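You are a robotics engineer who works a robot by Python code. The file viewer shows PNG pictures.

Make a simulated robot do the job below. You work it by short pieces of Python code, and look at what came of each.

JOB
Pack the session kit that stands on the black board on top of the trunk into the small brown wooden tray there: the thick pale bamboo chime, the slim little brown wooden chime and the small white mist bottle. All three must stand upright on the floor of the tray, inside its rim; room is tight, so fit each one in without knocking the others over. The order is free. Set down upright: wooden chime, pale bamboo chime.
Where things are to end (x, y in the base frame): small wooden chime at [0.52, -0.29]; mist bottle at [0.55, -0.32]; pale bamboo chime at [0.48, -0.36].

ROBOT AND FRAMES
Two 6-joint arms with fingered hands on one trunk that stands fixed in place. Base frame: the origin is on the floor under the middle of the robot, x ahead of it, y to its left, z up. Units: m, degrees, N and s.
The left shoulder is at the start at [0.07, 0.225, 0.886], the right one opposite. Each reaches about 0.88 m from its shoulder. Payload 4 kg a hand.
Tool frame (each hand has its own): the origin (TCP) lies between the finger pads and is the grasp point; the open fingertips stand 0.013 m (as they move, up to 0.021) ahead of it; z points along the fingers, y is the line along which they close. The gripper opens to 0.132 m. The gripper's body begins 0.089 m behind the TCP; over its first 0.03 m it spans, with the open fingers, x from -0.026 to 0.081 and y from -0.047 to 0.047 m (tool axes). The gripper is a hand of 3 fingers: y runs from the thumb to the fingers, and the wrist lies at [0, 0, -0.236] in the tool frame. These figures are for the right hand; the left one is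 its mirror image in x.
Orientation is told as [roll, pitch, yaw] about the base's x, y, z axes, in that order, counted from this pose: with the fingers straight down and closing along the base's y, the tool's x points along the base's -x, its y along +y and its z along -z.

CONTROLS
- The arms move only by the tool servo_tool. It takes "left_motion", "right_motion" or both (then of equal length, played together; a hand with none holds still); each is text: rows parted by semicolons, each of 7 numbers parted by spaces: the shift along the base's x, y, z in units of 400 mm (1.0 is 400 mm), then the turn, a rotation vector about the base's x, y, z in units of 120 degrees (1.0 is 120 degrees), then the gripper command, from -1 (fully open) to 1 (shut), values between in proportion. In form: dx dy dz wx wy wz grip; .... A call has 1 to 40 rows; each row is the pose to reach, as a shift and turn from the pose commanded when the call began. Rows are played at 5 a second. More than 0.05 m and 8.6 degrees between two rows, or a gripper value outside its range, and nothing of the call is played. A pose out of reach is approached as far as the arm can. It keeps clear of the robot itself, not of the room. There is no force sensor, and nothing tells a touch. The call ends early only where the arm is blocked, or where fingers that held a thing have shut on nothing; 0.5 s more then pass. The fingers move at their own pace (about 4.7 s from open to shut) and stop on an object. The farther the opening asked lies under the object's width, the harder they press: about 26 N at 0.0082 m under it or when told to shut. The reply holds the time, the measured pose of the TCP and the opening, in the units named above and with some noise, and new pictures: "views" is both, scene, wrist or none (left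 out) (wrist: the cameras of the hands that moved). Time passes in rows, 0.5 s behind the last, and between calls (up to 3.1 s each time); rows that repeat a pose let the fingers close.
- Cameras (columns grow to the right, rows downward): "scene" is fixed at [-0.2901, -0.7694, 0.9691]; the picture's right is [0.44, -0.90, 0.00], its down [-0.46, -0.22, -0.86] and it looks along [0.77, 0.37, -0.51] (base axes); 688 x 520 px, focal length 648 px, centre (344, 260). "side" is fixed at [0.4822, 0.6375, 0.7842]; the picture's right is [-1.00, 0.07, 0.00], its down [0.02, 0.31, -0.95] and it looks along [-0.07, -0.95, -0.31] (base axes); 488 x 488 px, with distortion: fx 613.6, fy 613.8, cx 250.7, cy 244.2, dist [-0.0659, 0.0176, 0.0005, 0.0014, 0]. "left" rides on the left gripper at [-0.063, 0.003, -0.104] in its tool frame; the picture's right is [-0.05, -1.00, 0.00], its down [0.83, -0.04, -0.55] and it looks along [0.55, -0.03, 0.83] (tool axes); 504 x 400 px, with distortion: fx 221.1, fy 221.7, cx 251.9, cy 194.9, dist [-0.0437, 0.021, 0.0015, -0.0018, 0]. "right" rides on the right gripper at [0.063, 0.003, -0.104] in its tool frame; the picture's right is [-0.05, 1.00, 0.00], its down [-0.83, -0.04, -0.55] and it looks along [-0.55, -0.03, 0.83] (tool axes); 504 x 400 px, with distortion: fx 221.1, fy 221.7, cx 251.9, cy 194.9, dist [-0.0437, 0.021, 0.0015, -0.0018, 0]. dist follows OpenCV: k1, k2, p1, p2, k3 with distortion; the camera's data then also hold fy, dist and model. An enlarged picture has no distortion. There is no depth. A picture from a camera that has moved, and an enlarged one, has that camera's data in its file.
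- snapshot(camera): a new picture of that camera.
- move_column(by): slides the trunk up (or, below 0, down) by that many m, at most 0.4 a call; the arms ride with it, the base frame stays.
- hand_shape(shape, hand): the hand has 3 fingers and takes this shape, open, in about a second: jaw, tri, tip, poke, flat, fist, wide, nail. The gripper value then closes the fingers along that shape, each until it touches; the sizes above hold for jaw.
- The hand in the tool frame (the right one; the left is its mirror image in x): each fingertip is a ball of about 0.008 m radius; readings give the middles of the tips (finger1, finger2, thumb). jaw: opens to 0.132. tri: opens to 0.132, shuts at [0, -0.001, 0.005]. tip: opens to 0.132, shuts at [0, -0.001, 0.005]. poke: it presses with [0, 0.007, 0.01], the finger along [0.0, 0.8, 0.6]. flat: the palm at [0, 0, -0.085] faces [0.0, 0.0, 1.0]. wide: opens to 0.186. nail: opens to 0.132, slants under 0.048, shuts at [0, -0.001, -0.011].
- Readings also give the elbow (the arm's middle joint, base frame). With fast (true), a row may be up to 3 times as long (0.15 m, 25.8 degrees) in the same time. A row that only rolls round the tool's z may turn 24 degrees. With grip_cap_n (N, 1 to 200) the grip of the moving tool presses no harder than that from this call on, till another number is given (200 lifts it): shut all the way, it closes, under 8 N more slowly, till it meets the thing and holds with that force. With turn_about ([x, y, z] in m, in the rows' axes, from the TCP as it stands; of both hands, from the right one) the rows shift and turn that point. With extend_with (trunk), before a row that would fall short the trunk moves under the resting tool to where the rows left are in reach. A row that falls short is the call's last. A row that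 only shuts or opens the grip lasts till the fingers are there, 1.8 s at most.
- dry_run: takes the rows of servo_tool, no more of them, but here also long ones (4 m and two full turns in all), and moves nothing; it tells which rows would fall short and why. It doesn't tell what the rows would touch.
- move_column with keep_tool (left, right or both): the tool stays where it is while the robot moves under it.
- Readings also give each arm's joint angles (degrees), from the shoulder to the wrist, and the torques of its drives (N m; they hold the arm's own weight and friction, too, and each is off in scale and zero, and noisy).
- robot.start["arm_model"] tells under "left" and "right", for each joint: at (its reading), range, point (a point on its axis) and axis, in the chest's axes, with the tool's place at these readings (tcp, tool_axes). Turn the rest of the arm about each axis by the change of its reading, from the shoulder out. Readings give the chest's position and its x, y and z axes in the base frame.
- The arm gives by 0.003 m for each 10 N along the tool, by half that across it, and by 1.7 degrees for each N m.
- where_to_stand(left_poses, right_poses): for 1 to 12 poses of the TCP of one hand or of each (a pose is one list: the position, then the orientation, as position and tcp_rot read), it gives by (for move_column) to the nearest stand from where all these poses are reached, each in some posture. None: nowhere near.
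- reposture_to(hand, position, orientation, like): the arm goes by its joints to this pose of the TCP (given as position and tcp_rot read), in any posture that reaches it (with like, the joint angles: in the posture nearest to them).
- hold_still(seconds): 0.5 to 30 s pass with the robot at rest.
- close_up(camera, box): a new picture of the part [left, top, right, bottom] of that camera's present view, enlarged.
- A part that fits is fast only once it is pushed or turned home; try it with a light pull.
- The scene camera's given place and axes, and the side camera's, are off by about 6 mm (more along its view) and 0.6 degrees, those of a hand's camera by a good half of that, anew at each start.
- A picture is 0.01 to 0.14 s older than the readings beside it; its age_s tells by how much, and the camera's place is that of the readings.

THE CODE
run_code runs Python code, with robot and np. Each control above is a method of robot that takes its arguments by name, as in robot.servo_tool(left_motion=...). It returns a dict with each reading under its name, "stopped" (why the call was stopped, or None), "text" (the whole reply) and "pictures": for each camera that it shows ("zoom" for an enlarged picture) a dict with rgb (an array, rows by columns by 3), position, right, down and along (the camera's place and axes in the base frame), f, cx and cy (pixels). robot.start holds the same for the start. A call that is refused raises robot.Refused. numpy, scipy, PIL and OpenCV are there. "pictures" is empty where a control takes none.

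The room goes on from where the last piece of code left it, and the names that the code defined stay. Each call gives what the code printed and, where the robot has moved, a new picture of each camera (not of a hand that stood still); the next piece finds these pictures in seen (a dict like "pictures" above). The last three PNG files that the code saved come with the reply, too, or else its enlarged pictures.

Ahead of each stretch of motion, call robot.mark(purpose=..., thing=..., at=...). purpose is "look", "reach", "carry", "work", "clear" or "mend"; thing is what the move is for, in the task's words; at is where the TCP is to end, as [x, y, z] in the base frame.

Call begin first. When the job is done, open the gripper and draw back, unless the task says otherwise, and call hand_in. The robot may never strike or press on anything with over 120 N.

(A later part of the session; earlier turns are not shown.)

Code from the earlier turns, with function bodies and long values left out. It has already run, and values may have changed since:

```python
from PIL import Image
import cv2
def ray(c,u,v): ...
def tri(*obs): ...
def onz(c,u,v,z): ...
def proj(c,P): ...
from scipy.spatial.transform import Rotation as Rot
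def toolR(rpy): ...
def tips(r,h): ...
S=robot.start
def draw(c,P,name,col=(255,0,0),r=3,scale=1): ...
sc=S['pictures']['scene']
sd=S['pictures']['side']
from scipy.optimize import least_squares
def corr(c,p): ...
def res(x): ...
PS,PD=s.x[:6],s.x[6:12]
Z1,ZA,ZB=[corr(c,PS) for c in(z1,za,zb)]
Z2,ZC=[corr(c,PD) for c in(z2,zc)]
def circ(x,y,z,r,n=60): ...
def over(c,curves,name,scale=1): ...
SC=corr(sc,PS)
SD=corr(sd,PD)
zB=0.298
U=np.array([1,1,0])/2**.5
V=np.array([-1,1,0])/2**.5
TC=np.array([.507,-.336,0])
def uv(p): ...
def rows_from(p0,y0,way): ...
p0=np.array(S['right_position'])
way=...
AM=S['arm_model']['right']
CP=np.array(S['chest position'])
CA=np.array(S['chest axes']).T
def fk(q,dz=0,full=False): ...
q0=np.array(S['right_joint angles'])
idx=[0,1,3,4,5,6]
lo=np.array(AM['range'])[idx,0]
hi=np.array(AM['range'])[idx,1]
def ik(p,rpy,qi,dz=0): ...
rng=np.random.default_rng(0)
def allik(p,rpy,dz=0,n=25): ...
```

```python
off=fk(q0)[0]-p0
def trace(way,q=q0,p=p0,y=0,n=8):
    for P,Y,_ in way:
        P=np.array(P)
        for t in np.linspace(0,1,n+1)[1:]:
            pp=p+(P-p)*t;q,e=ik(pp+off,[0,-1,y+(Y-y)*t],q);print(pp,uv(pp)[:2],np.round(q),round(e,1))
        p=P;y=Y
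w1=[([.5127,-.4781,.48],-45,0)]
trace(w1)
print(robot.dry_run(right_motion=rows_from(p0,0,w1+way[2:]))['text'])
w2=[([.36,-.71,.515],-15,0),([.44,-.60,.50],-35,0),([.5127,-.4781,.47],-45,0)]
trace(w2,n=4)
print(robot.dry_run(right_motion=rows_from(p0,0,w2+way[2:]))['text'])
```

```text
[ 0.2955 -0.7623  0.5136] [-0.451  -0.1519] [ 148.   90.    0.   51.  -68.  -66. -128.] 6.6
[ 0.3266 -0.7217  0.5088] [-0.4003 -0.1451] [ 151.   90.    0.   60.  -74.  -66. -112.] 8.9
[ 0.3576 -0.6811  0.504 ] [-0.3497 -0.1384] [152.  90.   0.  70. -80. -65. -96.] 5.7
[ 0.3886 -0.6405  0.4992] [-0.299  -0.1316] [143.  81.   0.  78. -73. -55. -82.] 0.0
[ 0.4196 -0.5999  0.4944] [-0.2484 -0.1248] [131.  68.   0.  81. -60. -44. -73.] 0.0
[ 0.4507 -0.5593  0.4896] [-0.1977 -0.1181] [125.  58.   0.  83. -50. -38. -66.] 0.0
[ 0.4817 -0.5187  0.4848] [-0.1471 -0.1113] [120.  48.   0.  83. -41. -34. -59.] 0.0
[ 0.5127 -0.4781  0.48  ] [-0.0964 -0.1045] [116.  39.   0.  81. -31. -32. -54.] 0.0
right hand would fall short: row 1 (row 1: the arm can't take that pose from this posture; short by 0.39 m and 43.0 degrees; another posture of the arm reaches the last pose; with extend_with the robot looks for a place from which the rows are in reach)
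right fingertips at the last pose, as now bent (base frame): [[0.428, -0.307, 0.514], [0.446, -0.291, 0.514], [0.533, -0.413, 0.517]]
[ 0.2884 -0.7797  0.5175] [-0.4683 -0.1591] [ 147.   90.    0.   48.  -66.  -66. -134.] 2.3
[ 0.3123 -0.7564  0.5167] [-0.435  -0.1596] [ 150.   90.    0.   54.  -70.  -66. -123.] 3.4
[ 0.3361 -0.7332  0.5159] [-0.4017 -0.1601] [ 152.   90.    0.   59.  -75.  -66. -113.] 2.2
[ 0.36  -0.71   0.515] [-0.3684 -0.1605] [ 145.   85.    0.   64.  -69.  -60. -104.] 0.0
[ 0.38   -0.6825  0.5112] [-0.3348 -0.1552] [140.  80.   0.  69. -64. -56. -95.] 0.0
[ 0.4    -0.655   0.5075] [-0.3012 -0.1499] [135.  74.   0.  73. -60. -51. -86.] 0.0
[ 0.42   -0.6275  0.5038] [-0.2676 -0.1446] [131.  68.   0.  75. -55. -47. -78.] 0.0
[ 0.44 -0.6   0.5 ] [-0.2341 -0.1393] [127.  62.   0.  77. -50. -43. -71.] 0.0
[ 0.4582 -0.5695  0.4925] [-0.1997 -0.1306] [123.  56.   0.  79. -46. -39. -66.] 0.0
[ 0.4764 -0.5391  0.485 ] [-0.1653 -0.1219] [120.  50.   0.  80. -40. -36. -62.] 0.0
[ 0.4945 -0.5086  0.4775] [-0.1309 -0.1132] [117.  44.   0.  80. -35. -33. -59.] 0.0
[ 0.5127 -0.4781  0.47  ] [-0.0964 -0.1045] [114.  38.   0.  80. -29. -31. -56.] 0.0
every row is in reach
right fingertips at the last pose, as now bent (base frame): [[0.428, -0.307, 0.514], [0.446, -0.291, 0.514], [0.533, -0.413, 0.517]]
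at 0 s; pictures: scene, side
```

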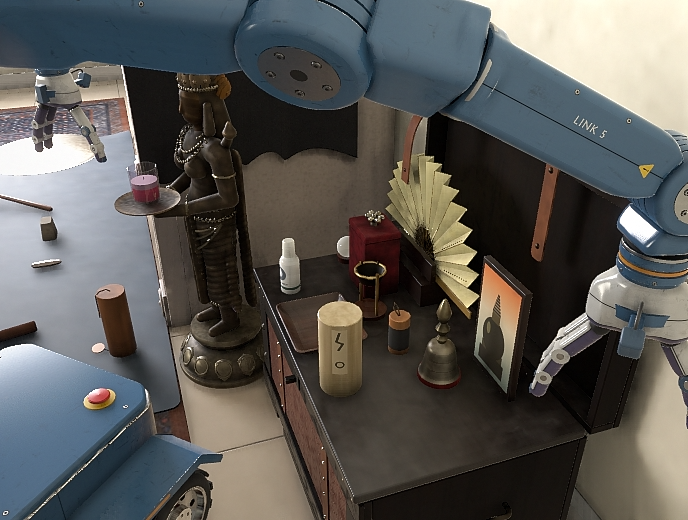

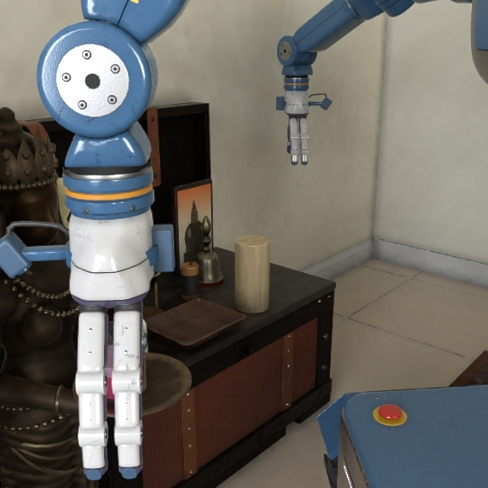

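```python
from scipy.ndimage import gaussian_filter1d
def G(w): return float(np.clip(1-2*w/0.132,-1,1))
cmd=dict(p=p0.copy(),y=0.,g=-1.)
def plan(way,speed=0.14,rnd=0.012,n=None):
    K=np.array([[*cmd['p'],cmd['y'],cmd['g']]]+[[*p,y,g] for p,y,g in way],float)
    d=np.maximum(np.linalg.norm(np.diff(K[:,:3],axis=0),axis=1),np.abs(np.diff(K[:,3]))*0.004)+1e-6
    s=np.r_[0,np.cumsum(d)];ss=np.linspace(0,s[-1],600)
    D=np.stack([np.interp(ss,s,K[:,i]) for i in range(5)],1)
    if rnd:
        E=np.vstack([2*D[0]-D[:0:-1],D,2*D[-1]-D[-2::-1]])
        D=gaussian_filter1d(E,min(rnd/(ss[1]),140),axis=0)[599:1199]
    if n is None: n=int(min(40,max(3,np.ceil(s[-1]/speed*5)+2)))
    t=np.linspace(0,1,1001);ra=min(.5,2.5/n);rb=min(.5,4/n)
    v=np.minimum(1,np.minimum(t/ra,(1-t)/rb));c=np.cumsum(v);c/=c[-1]
    f=np.interp(np.arange(1,n+1)/n,t,c)
    W=np.stack([np.interp(f*s[-1],ss,D[:,i]) for i in range(5)],1);W[-1]=K[-1]
    return [(w[:3],w[3],float(np.clip(w[4],-1,1))) for w in W]
def show(r):
    print(r['stopped'],r['clock'],r['right_position'],r['right_tcp_rot'],'gap',r['right_finger_gap'],'cmd',cmd['p']);print(r['right_fingertips'],r['right_joint angles'],r['right_joint torques'],r['left_position'])
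def play(W,**kw):
    r=robot.servo_tool(right_motion=rows_from(cmd['p'],cmd['y'],W),**kw)
    cmd.update(p=np.array(W[-1][0],float),y=W[-1][1],g=W[-1][2]);show(r)
    if r['stopped'] or 'short' in r['text']: print(r['text'])
    return r
W=plan([([.345,-.725,.49],-15,G(.105)),([.44,-.595,.49],-35,G(.075)),([.503,-.493,.485],-45,G(.062)),([.5127,-.4781,.44],-45,G(.062))],speed=.14)
q=q0
for p,y,g in W:
    q,e=ik(p+off,[0,-1,y],q);print(p,uv(p)[:2],round(y),np.round(q),round(e,1))
print(robot.dry_run(right_motion=rows_from(p0,0,W))['text'])
```

```text
[ 0.2688 -0.7988  0.5169] [-0.4957 -0.1588] -1 [ 136.   87.    0.   43.  -53.  -63. -144.] 0.0
[ 0.2815 -0.7865  0.5124] [-0.478  -0.1591] -3 [ 145.   90.    0.   47.  -64.  -65. -136.] 0.4
[ 0.3015 -0.7671  0.5054] [-0.4502 -0.1595] -7 [ 146.   90.    0.   52.  -67.  -64. -127.] 0.3
[ 0.3225 -0.7468  0.4979] [-0.421 -0.16 ] -11 [ 136.   84.    0.   56.  -57.  -57. -120.] 0.0
[ 0.3431 -0.726   0.4915] [-0.3916 -0.1598] -15 [ 131.   79.    0.   60.  -52.  -53. -114.] 0.0
[ 0.3615 -0.7024  0.49  ] [-0.362  -0.1562] -18 [ 131.   78.    0.   64.  -55.  -51. -104.] 0.0
[ 0.3793 -0.678   0.49  ] [-0.3321 -0.1516] -22 [131.  75.   0.  68. -56. -49. -95.] 0.0
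[ 0.3971 -0.6537  0.49  ] [-0.3023 -0.1469] -26 [129.  72.   0.  72. -55. -47. -87.] 0.0
[ 0.4149 -0.6293  0.49  ] [-0.2725 -0.1423] -30 [127.  68.   0.  75. -53. -44. -80.] 0.0
[ 0.4327 -0.6049  0.49  ] [-0.2427 -0.1376] -33 [125.  63.   0.  77. -50. -42. -74.] 0.0
[ 0.4493 -0.5798  0.4892] [-0.2132 -0.1316] -36 [123.  58.   0.  79. -47. -39. -68.] 0.0
[ 0.4652 -0.5542  0.488 ] [-0.1839 -0.1247] -39 [122.  54.   0.  80. -44. -37. -63.] 0.0
[ 0.481  -0.5286  0.4867] [-0.1545 -0.1178] -42 [120.  49.   0.  81. -40. -35. -59.] 0.0
[ 0.4965 -0.5035  0.4846] [-0.1258 -0.111 ] -44 [118.  44.   0.  82. -36. -34. -56.] 0.0
[ 0.5057 -0.4888  0.4708] [-0.109  -0.1072] -45 [114.  40.   0.  80. -31. -32. -56.] 0.0
[ 0.5097 -0.4827  0.4539] [-0.1018 -0.1056] -45 [111.  38.   0.  78. -26. -30. -58.] 0.0
[ 0.512  -0.4792  0.4434] [-0.0978 -0.1048] -45 [109.  36.   0.  77. -23. -29. -60.] 0.0
[ 0.5127 -0.4781  0.44  ] [-0.0964 -0.1045] -45 [108.  36.   0.  76. -22. -29. -60.] 0.0
every row is in reach
right fingertips at the last pose, as now bent (base frame): [[0.555, -0.416, 0.434], [0.572, -0.433, 0.434], [0.458, -0.53, 0.437]]
at 0 s; pictures: scene, side
```

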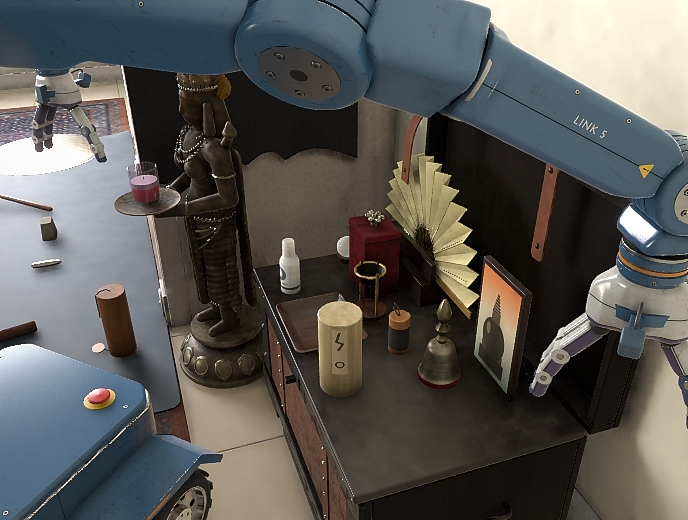

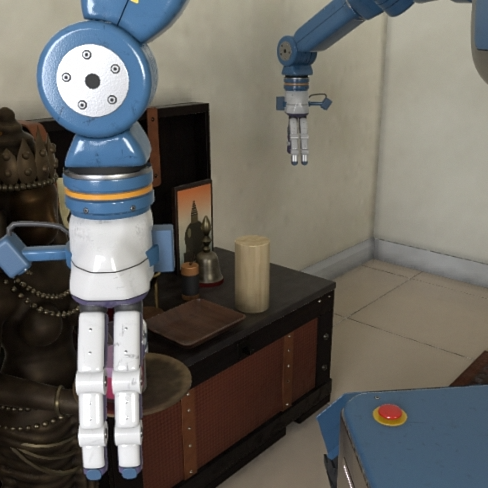

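```python
W=plan([([.292,-.778,.495],-5,G(.12)),([.345,-.725,.488],-15,G(.102)),([.44,-.595,.488],-35,G(.072)),([.503,-.493,.485],-45,G(.062)),([.5127,-.4781,.435],-45,G(.062))],speed=.13)
t=robot.dry_run(right_motion=rows_from(p0,0,W))['text'];print(t)
assert 'every row' in t
robot.mark(purpose='reach',thing='small wooden chime',at=[.5127,-.4781,.348])
r=play(W,views='both');r1=r
h1=r['pictures']['right']
model=[circ(.3958,-.4283,.4286,.0325),circ(.5127,-.4781,zB,.0168),circ(.5127,-.4781,.3643,.0168),circ(.5945,-.2256,zB,.018)]
over(h1,model,'a.png',2)
c5=robot.close_up(camera='scene',box=[280,190,500,356])['pictures']['zoom'];c6=robot.close_up(camera='side',box=[130,170,270,310])['pictures']['zoom']
draw(corr(c5,PS),tips(r,'right'),'b.png');draw(corr(c6,PD),tips(r,'right'),'c.png')
```

```text
every row is in reach
right fingertips at the last pose, as now bent (base frame): [[0.555, -0.416, 0.429], [0.572, -0.433, 0.429], [0.458, -0.53, 0.432]]
None 5.0 [0.5106, -0.4763, 0.4358] [-0.5, -0.1, -44.9] gap 0.0617 cmd [ 0.5127 -0.4781  0.435 ]
[[0.012, 0.0397, 0.0055], [-0.0123, 0.0394, 0.0054], [0.0005, -0.04, 0.004]] [108.0, 36.1, 0.0, 76.8, -21.9, -28.8, -60.6] [14.84, -3.79, -0.04, -4.16, -0.01, 0.14, -0.03] [0.5463, 0.2255, 0.5214]
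at 5 s; pictures: scene, right, side, a.png, b.png, c.png
```

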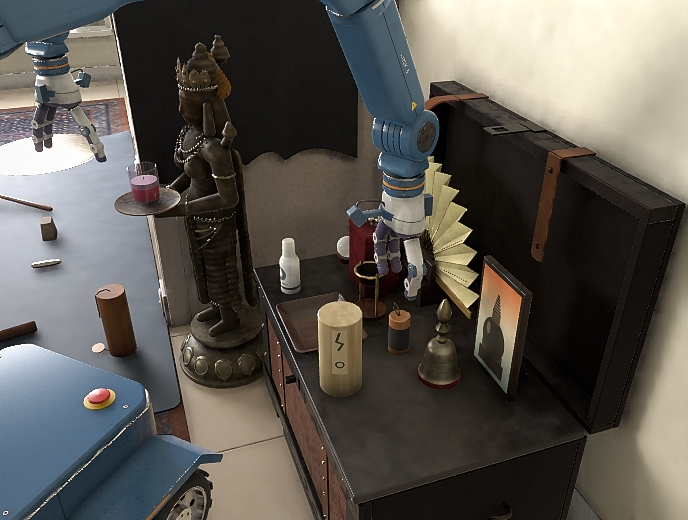

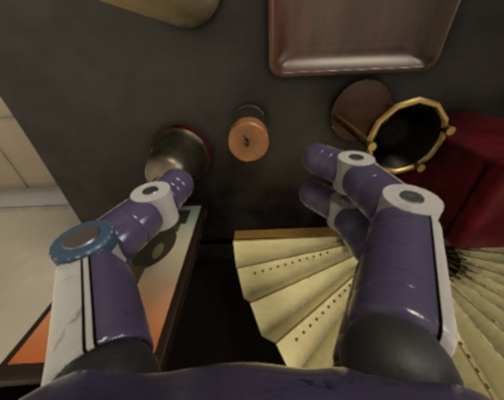

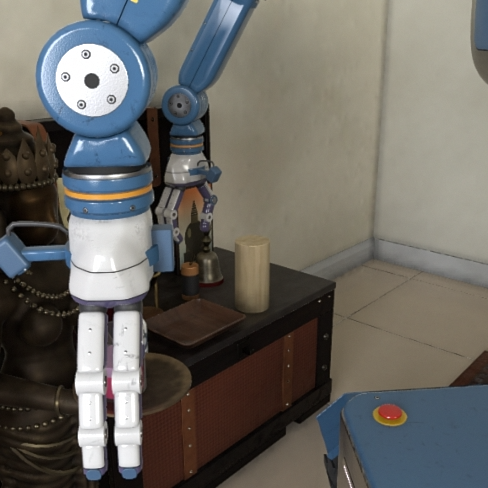

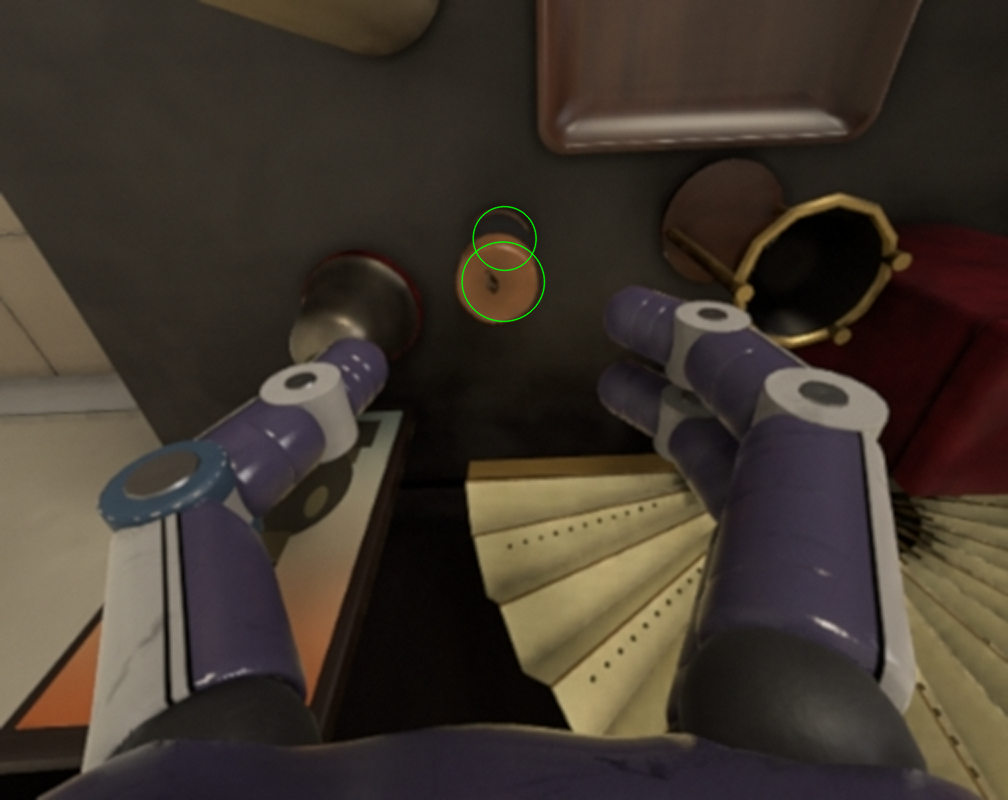

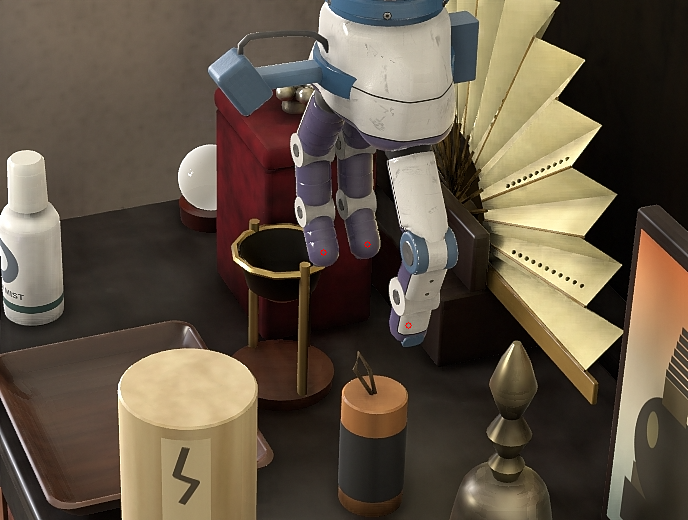

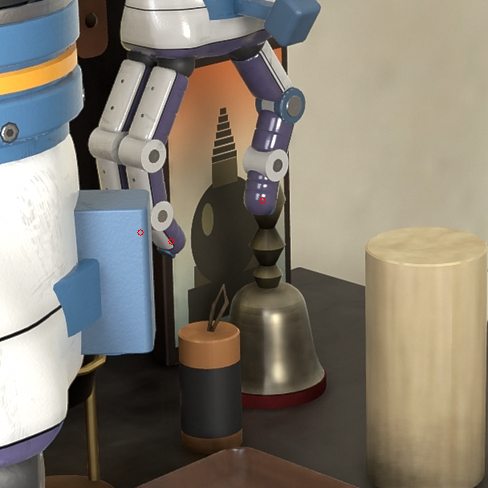

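```python
r=robot.snapshot(camera='right');print(r['text'])
W=plan([([.5122,-.4792,.347],-45,G(.052))],speed=.09)
W+=[(W[-1][0],-45,1.0)]*1
r=play(W,grip_cap_n=12,views='both')
c5=robot.close_up(camera='scene',box=[330,270,470,376])['pictures']['zoom'];c6=robot.close_up(camera='side',box=[140,220,240,320])['pictures']['zoom']
over(corr(c5,PS),model,'b.png');over(corr(c6,PD),model,'c.png')
```

```text
taken
None 8.4 [0.5099, -0.4778, 0.3458] [-0.6, -0.1, -44.9] gap 0.0252 cmd [ 0.5122 -0.4792  0.347 ]
[[0.0124, 0.0195, 0.0048], [-0.0113, 0.0223, 0.0052], [-0.0004, -0.0228, 0.0039]] [89.5, 30.1, 0.0, 61.4, 0.5, -27.3, -75.7] [15.24, -1.13, -0.13, -3.75, 0.08, 0.24, -0.02] [0.5462, 0.2255, 0.5214]
at 8 s; pictures: scene, right, side, b.png, c.png
```

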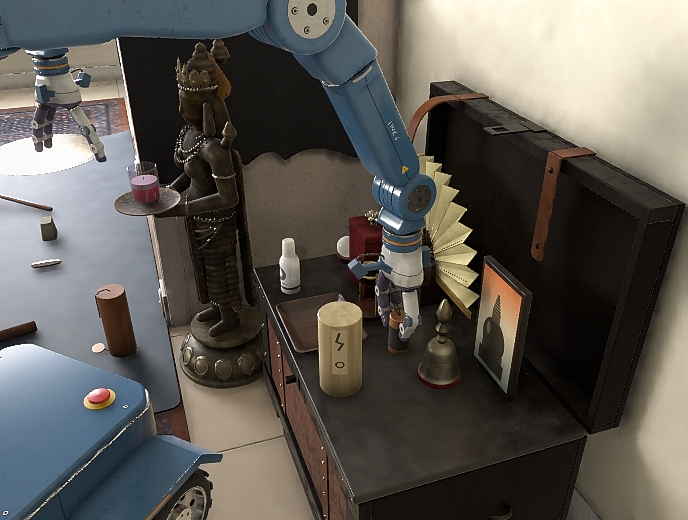

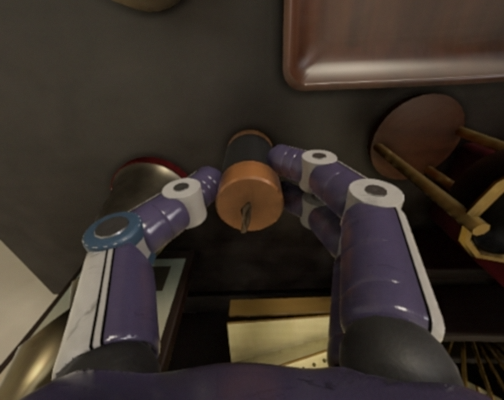

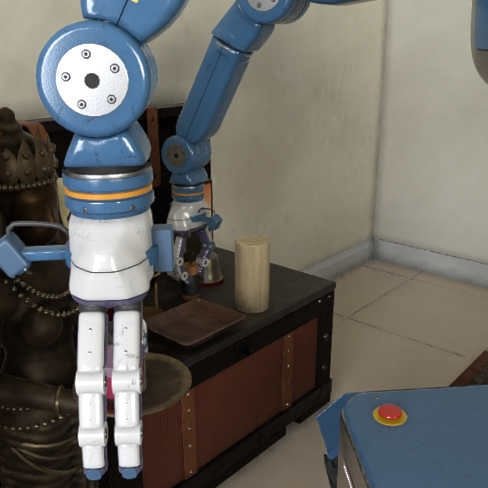

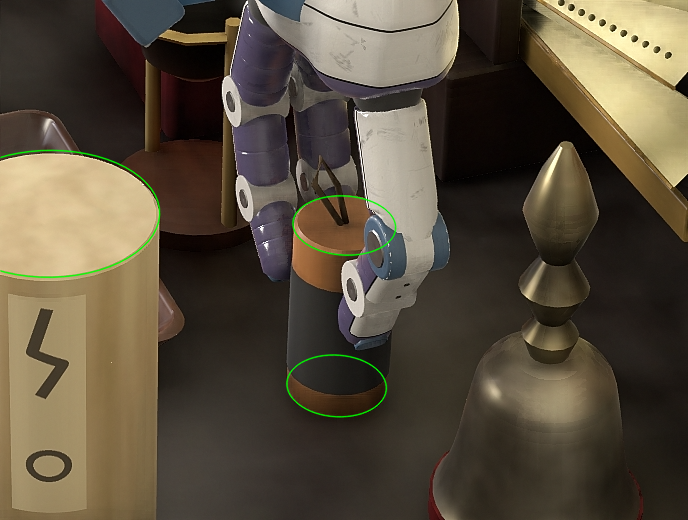

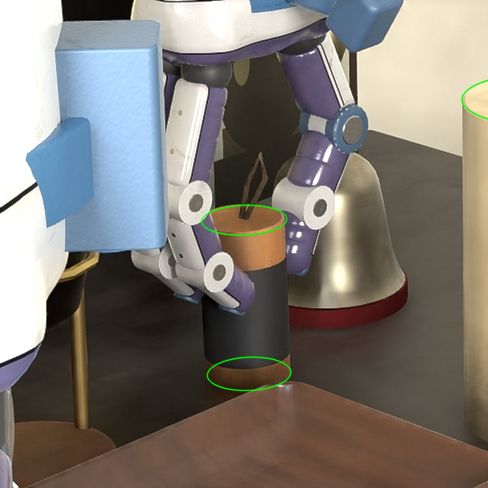

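```python
r2=r;h2=r['pictures']['right']
def rect(c,z,hw=.09,px=4000,extra=()):
    n=int(2*hw*px);a=(np.arange(n)-n/2)/px
    uu,vv=np.meshgrid(a,-a);P=TC+uu.reshape(-1,1)*U+vv.reshape(-1,1)*V+[0,0,z]
    q=proj(c,P).reshape(n,n,2).astype(np.float32)
    im=cv2.remap(np.ascontiguousarray(c['rgb']),q[...,0],q[...,1],cv2.INTER_CUBIC)
    im=np.clip(im*1.8,0,255).astype(np.uint8)
    for k in range(-8,9):
        for j in range(-8,9): cv2.circle(im,(int(n/2+k*.01*px),int(n/2+j*.01*px)),2 if (k==0 or j==0) else 1,(0,255,255),-1)
    for (x,y,rr) in extra:
        w=uv(np.array([x,y,0]));cv2.circle(im,(int(n/2+w[0]*px),int(n/2-w[1]*px)),int(rr*px),(0,255,0),1)
    return im
tg=[(.52,-.29,.0168),(.55,-.32,.018),(.48,-.36,.0325)]
Image.fromarray(np.hstack([rect(c,.315,px=3000) for c in (ZB,ZC,h1)])).save('a.png')
Image.fromarray(np.hstack([rect(c,.302,px=3000,extra=tg) for c in (ZB,ZC,h1)])).save('b.png')
```

```text
at 8 s; pictures: a.png, b.png
```

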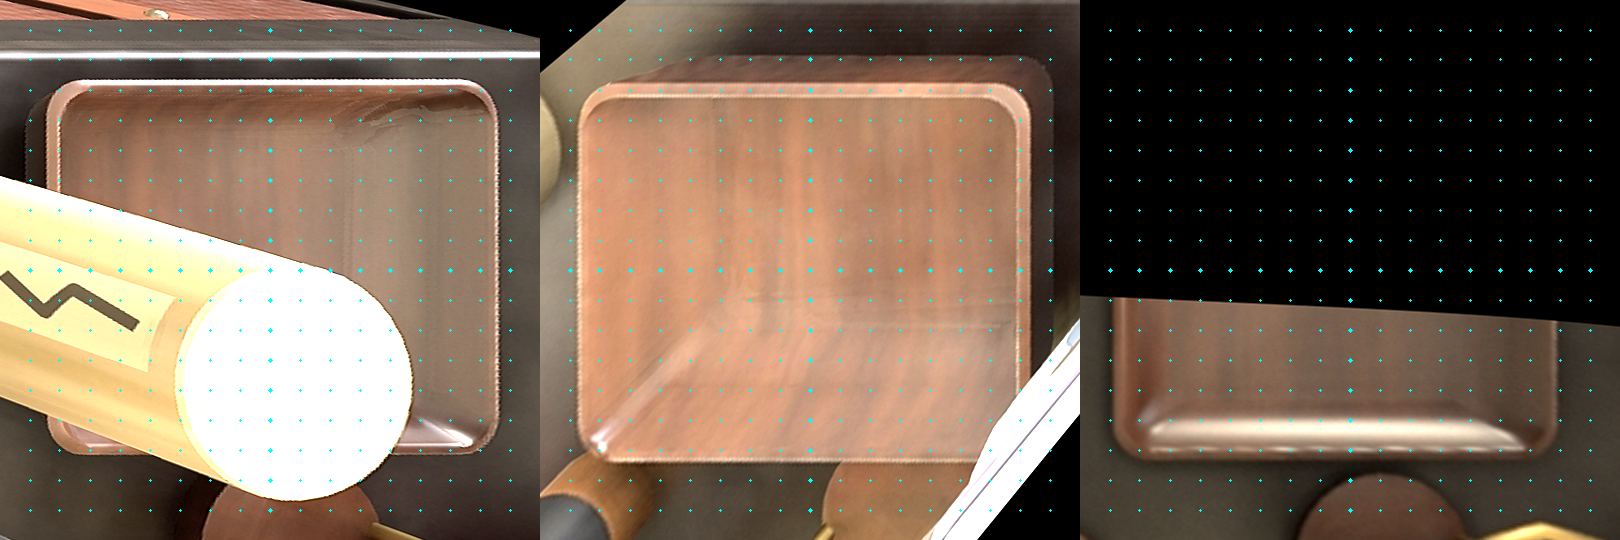

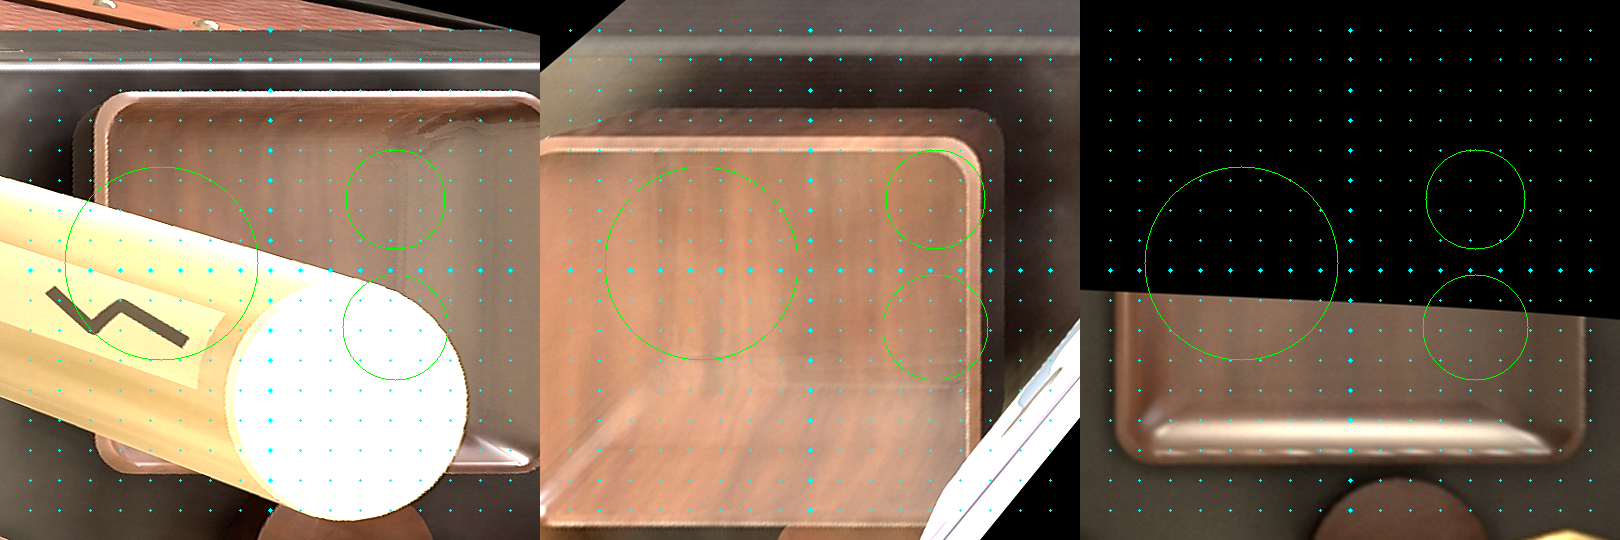

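```python
def P(u,v,z): return TC+u*U+v*V+np.array([0,0,z])
pw=P(.036,.0225,0)+[0,-.001,0];print(pw)
robot.mark(purpose='carry',thing='small wooden chime',at=[pw[0],pw[1],.3505])
W=plan([([.5122,-.4792,.417],-45,1),(pw+[0,0,.417],-45,1),(pw+[0,0,.366],-45,1)],speed=.12,rnd=.014)
r=play(W,views='both');r3=r;h3=r['pictures']['right']
def rrect(a,b,z): return np.array([P(-a,-b,z),P(a,-b,z),P(a,b,z),P(-a,b,z),P(-a,-b,z)])
def dens(Q,n=15): return np.vstack([np.linspace(Q[i],Q[i+1],n) for i in range(len(Q)-1)])
tray=[dens(rrect(.075,.0625,.315))]
m=[circ(pw[0],pw[1]+.001,zB+.019,.0168),circ(pw[0],pw[1]+.001,.3643+.019,.0168),circ(.5945,-.2256,zB,.018),circ(.5945,-.2256,.403,.011)]
over(h3,m+tray,'a.png',2)
c5=robot.close_up(camera='scene',box=[245,240,395,353])['pictures']['zoom'];c6=robot.close_up(camera='side',box=[130,245,255,370])['pictures']['zoom']
over(corr(c5,PS),m,'b.png');over(corr(c6,PD),m,'c.png')
```

```text
[ 0.5165 -0.2956  0.    ]
None 11.8 [0.5139, -0.2945, 0.3665] [-0.6, -0.1, -44.9] gap 0.0254 cmd [ 0.5165 -0.2956  0.366 ]
[[0.0124, 0.0195, 0.0048], [-0.0122, 0.0209, 0.0042], [0.0003, -0.0213, 0.0029]] [98.7, 9.9, 0.0, 82.5, -7.0, -15.3, -48.2] [16.91, -1.15, -0.38, -2.93, 0.16, 0.17, -0.11] [0.5463, 0.2254, 0.5214]
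at 12 s; pictures: scene, right, side, a.png, b.png, c.png
```

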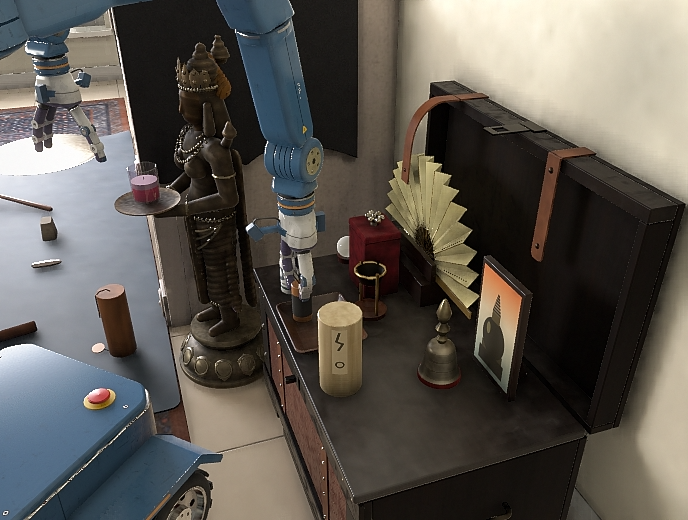

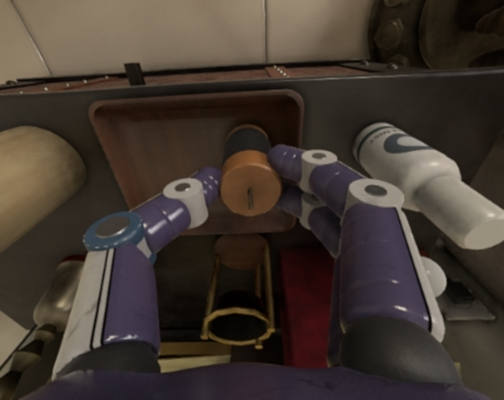

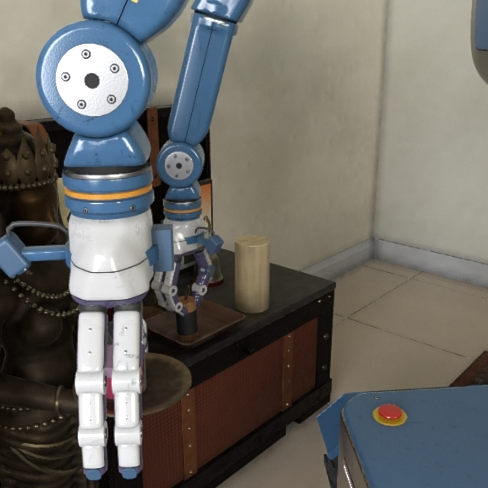

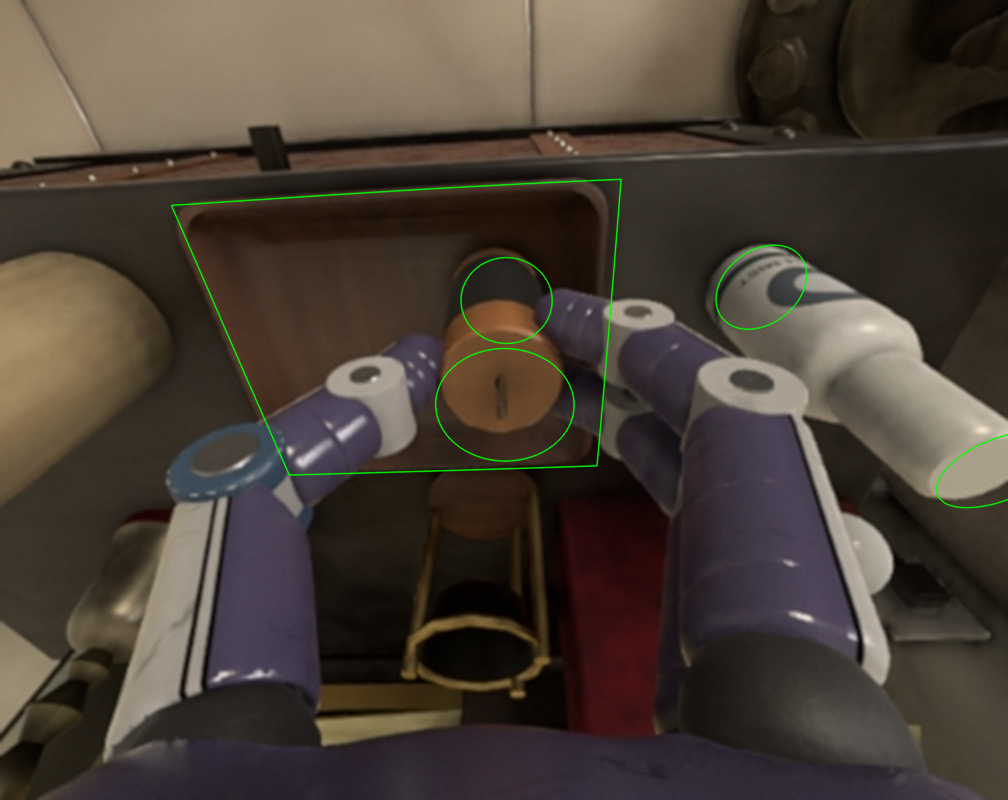

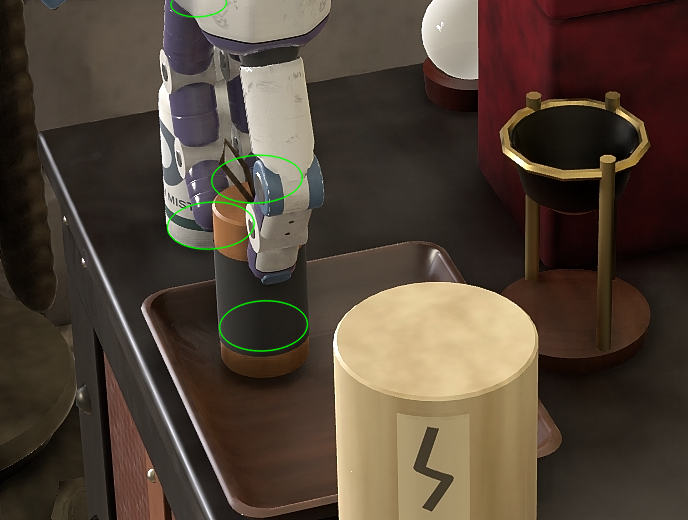

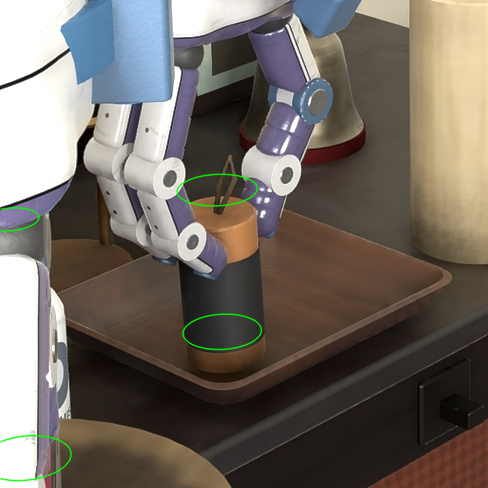

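```python
c5=corr(robot.close_up(camera='scene',box=[250,258,365,345])['pictures']['zoom'],PS);c6=corr(robot.close_up(camera='side',box=[148,270,230,352])['pictures']['zoom'],PD)
m=[circ(pw[0]-.001,pw[1]+.001,.3055,.0168),circ(pw[0]-.001,pw[1]+.001,.3055+.0663,.0168)]
h=robot.snapshot(camera='right')['pictures']['right']
over(h,m,'a.png',2);over(c5,m,'b.png');over(c6,m,'c.png')
```

```text
at 12 s; pictures: a.png, b.png, c.png
```

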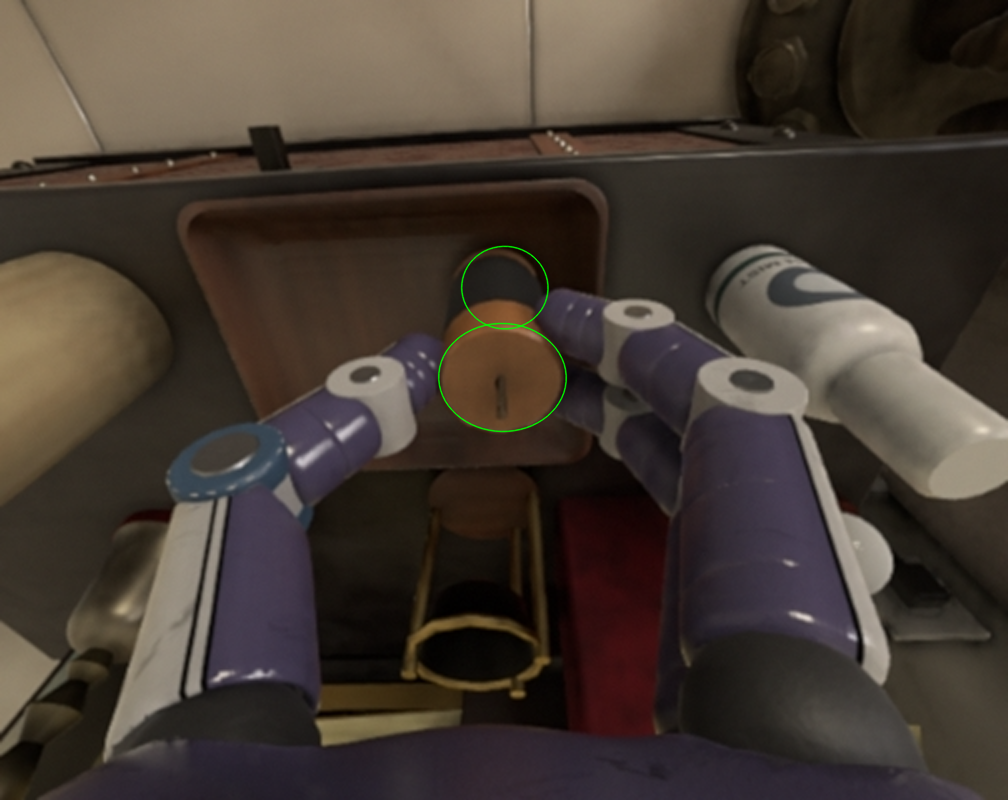

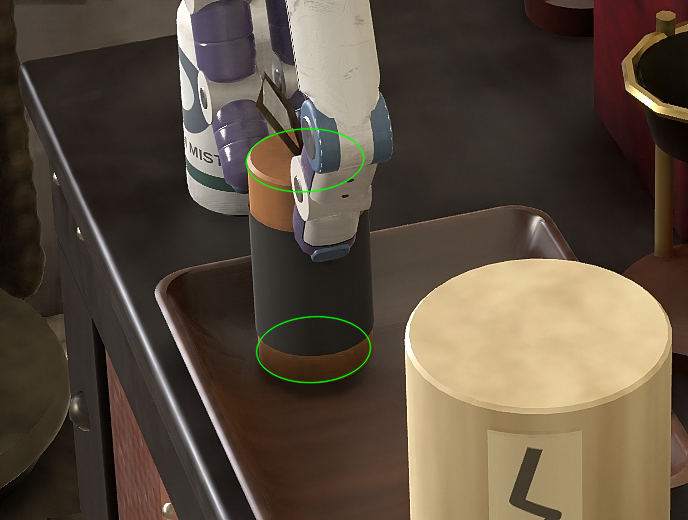

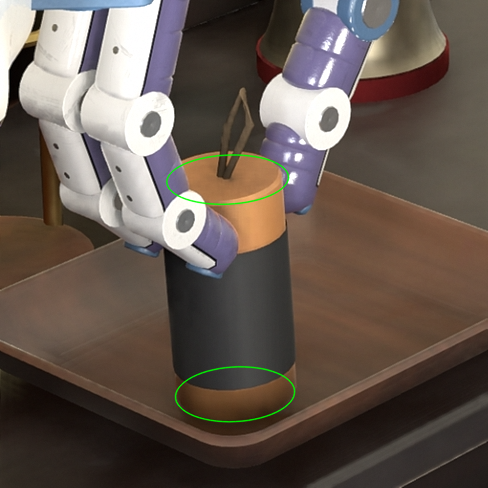

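```python
pl=pw+[0,0,.3615]
r=play([(pw+[0,0,.3645],-45,1),(pw+[0,0,.3627],-45,1),(pl,-45,1)])
robot.mark(purpose='clear',thing='small wooden chime',at=[pw[0],pw[1],.44])
r=play([(pl,-45,G(.052))],views='both')
c5=corr(robot.close_up(camera='scene',box=[250,258,365,345])['pictures']['zoom'],PS);c6=corr(robot.close_up(camera='side',box=[148,270,230,352])['pictures']['zoom'],PD)
m=[circ(pw[0]-.001,pw[1]+.001,.302,.0168),circ(pw[0]-.001,pw[1]+.001,.302+.0663,.0168)]
over(c5,m,'b.png');over(c6,m,'c.png')
```

```text
None 12.8 [0.5144, -0.296, 0.3631] [-0.6, -0.1, -44.9] gap 0.0254 cmd [ 0.5165 -0.2956  0.3615]
[[0.0124, 0.0195, 0.0048], [-0.0122, 0.0209, 0.0042], [0.0003, -0.0213, 0.0029]] [98.0, 9.9, 0.0, 82.0, -6.5, -15.2, -48.6] [16.56, -0.93, 0.07, -2.28, 0.1, 0.16, -0.11] [0.5463, 0.2255, 0.5214]
None 13.9 [0.5146, -0.2944, 0.3627] [-0.6, -0.1, -44.9] gap 0.0524 cmd [ 0.5165 -0.2956  0.3615]
[[0.0115, 0.034, 0.0047], [-0.012, 0.0339, 0.0045], [0.0001, -0.0345, 0.0039]] [97.9, 9.8, 0.0, 81.8, -6.5, -15.2, -48.6] [16.08, -0.89, -0.31, -3.19, 0.05, 0.18, -0.07] [0.5463, 0.2255, 0.5214]
at 14 s; pictures: scene, right, side, b.png, c.png
```

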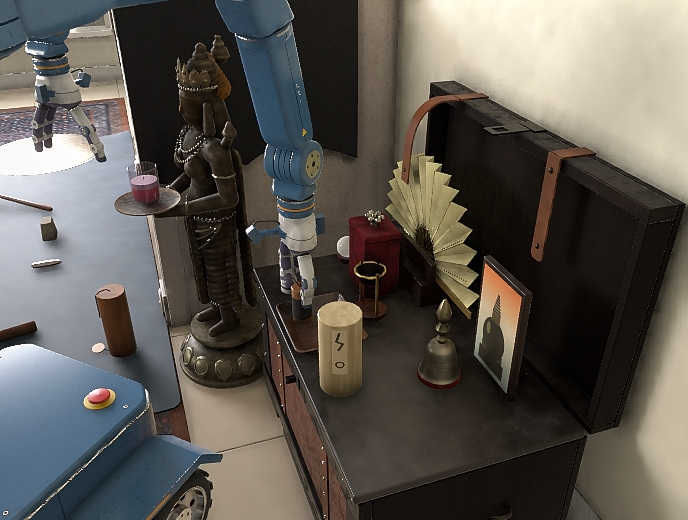

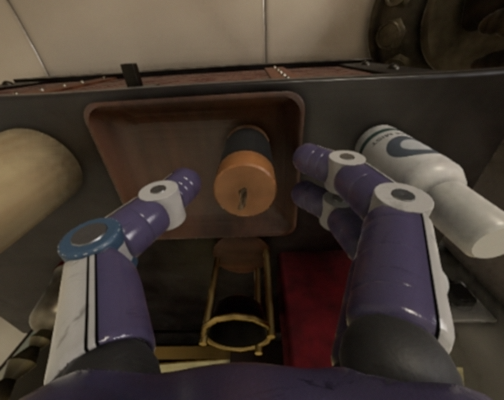

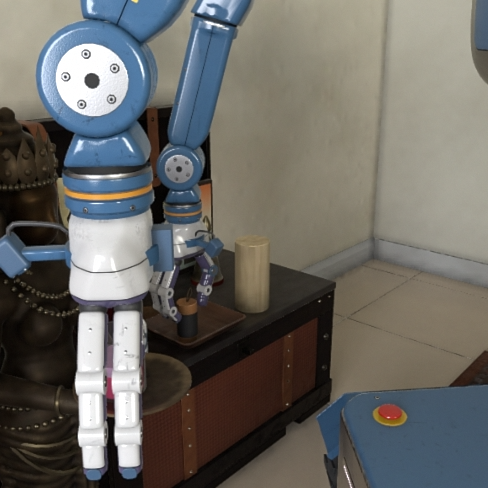

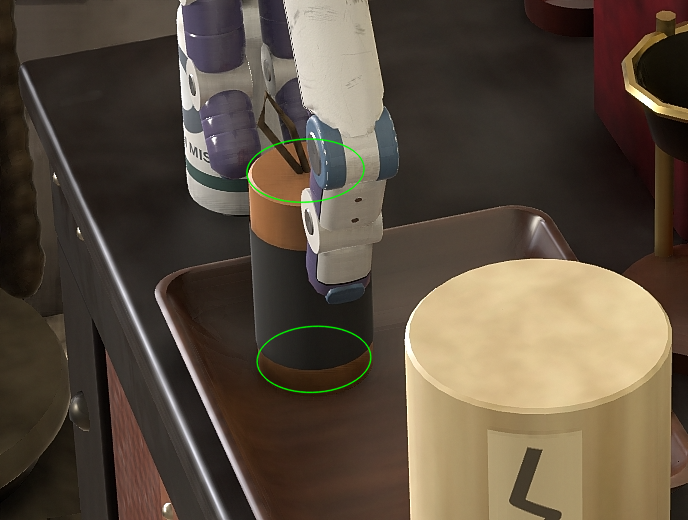

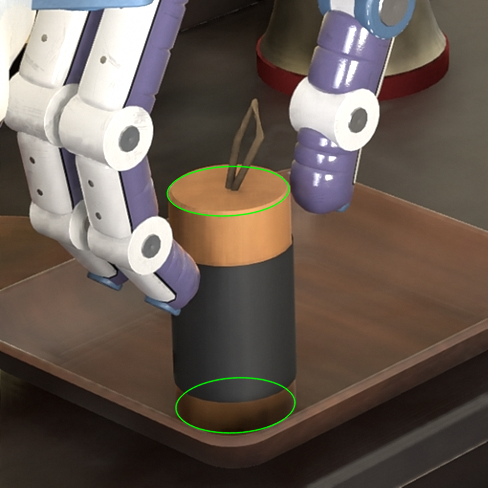

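```python
pb=np.array([.5953,-.2273,0])
robot.mark(purpose='reach',thing='mist bottle',at=[.594,-.226,.348])
W=plan([(pw+[0,0,.44],-45,G(.054)),(pb+[0,0,.44],-45,G(.058)),(pb+[0,0,.42],-45,G(.058))],speed=.13,rnd=.011)
r=play(W,views='both');h4=r['pictures']['right']
m=[circ(.5935,-.2262,zB,.018),circ(.5935,-.2262,zB+.064,.018),circ(.5935,-.2262,.403,.011)]
over(h4,m,'a.png',2)
c5=corr(robot.close_up(camera='scene',box=[200,160,400,320])['pictures']['zoom'],PS)
over(c5,m,'b.png')
```

```text
None 16.2 [0.593, -0.2254, 0.4204] [-0.8, -0.1, -44.9] gap 0.0568 cmd [ 0.5953 -0.2273  0.42  ]
[[0.0122, 0.0361, 0.0053], [-0.0116, 0.0361, 0.0051], [-0.0002, -0.0371, 0.004]] [101.1, -0.2, 0.0, 69.9, -1.0, -30.6, -43.9] [18.47, -1.37, 0.13, -3.76, 0.14, 0.16, -0.1] [0.5463, 0.2255, 0.5214]
at 16 s; pictures: scene, right, side, a.png, b.png
```

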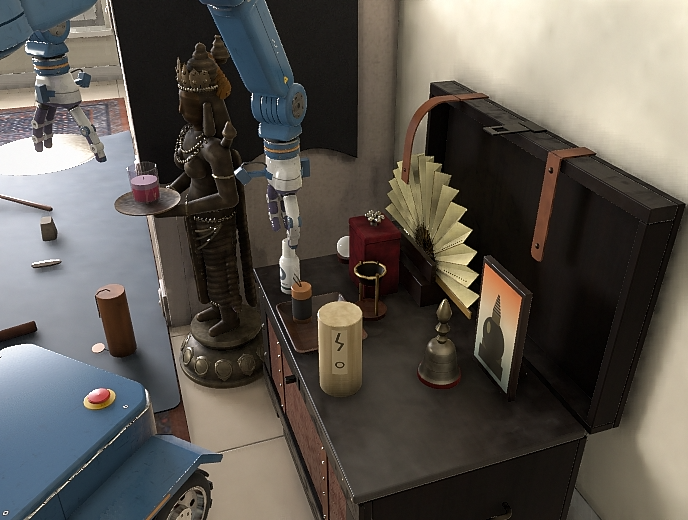

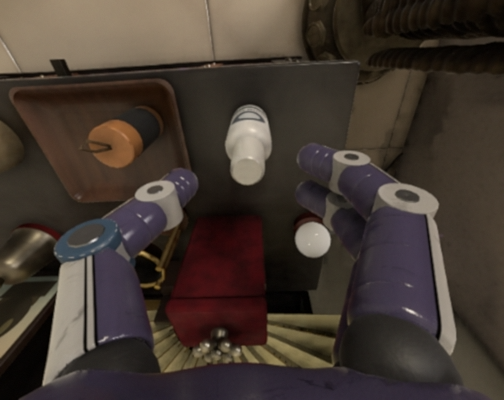

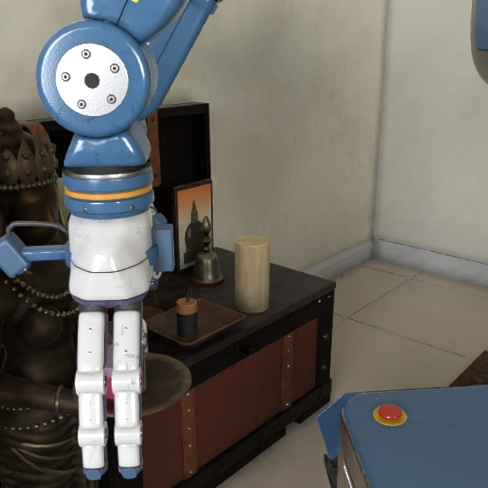

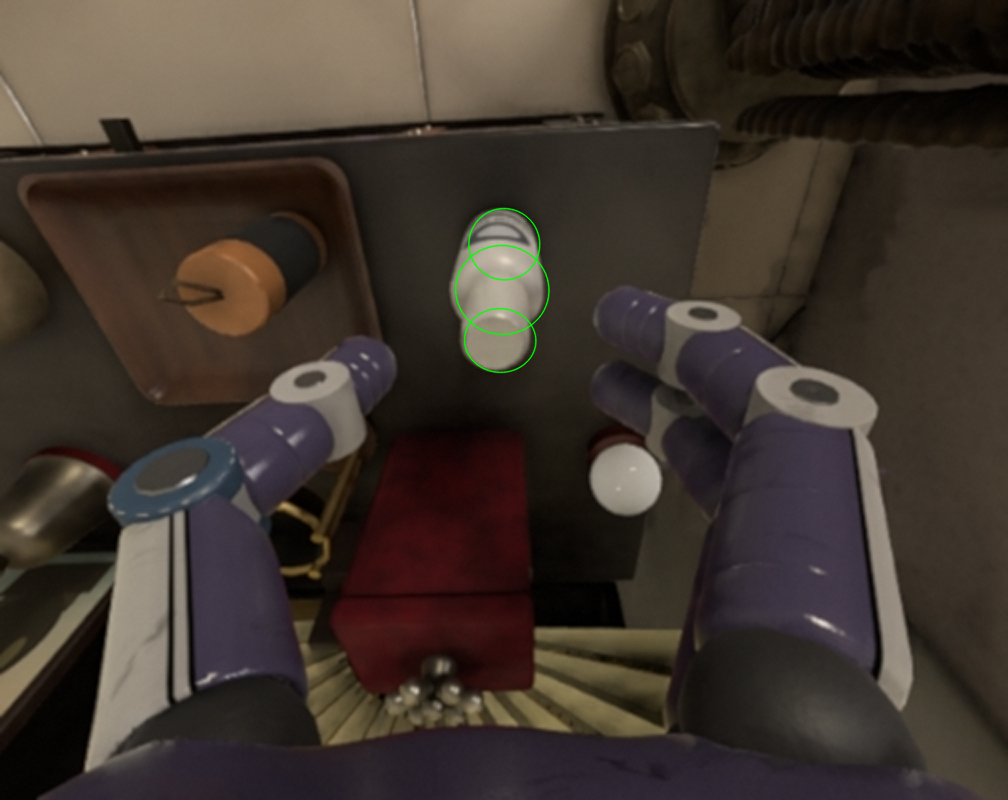

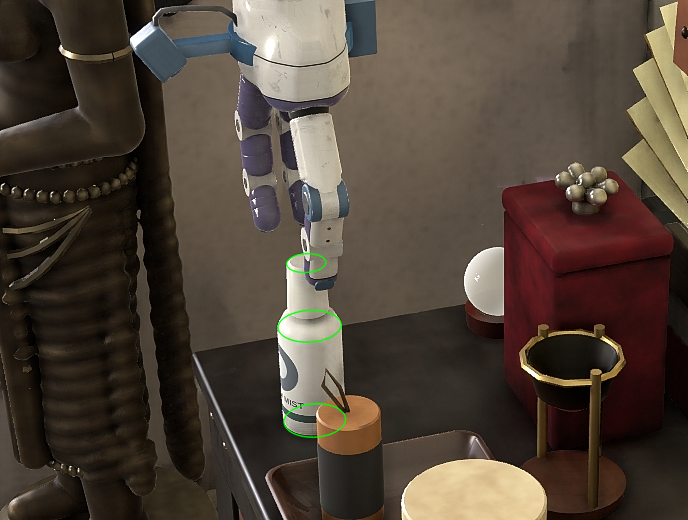

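```python
pb=np.array([.5958,-.2273,0])
W=plan([(pb+[0,0,.345],-45,G(.052))],speed=.09)
W+=[(W[-1][0],-45,1.0)]*2
r=play(W,grip_cap_n=20,views='both');h5=r['pictures']['right'];r5=r
over(h5,m,'a.png',2)
c5=corr(robot.close_up(camera='scene',box=[230,220,360,320])['pictures']['zoom'],PS)
over(c5,m,'b.png');print(r['text'])
```

```text
None 20.2 [0.5939, -0.2256, 0.3457] [-0.8, -0.1, -44.9] gap 0.0286 cmd [ 0.5958 -0.2273  0.345 ]
[[0.0119, 0.0207, 0.0053], [-0.0114, 0.0213, 0.0037], [-0.0005, -0.0232, 0.003]] [87.4, -0.1, 0.0, 55.4, -1.1, -31.2, -44.0] [18.09, -1.87, -0.04, -4.43, 0.07, 0.02, -0.05] [0.5463, 0.2254, 0.5213]
clock: 20.2
left_position: [0.5463, 0.2254, 0.5213]
left_tcp_rot: [0.0, 0.1, 0.0]
left_finger_gap: 0.1317
left_shape: jaw
left_fingertips: [[-0.0116, 0.0743, 0.0049], [0.0122, 0.0742, 0.005], [-0.0003, -0.0745, 0.0044]]
left_joint angles: [122.0, 0.1, 0.0, 94.5, -0.1, -26.5, 90.0]
left_joint torques: [15.11, 0.18, -0.24, -3.07, -0.16, 0.08, 0.06]
left_elbow: [0.3576, 0.2268, 1.0332]
right_position: [0.5939, -0.2256, 0.3457]
right_tcp_rot: [-0.8, -0.1, -44.9]
right_finger_gap: 0.0286
right_shape: jaw
right_fingertips: [[0.0119, 0.0207, 0.0053], [-0.0114, 0.0213, 0.0037], [-0.0005, -0.0232, 0.003]]
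right_joint angles: [87.4, -0.1, 0.0, 55.4, -1.1, -31.2, -44.0]
right_joint torques: [18.09, -1.87, -0.04, -4.43, 0.07, 0.02, -0.05]
right_elbow: [0.3925, -0.2215, 0.8414]
right joints allow a turn about the tool's z of: [210.0, -130.0]
trunk travel left (down, up): [-0.419, 0.421]
chest position: [0.0162, 0.0007, 0.8911]
chest axes: [[0.9998, 0.0001, -0.0193], [-0.0001, 1.0, 0.0], [0.0193, 0.0, 0.9998]]
at 20 s; pictures: scene, right, side, a.png, b.png
```

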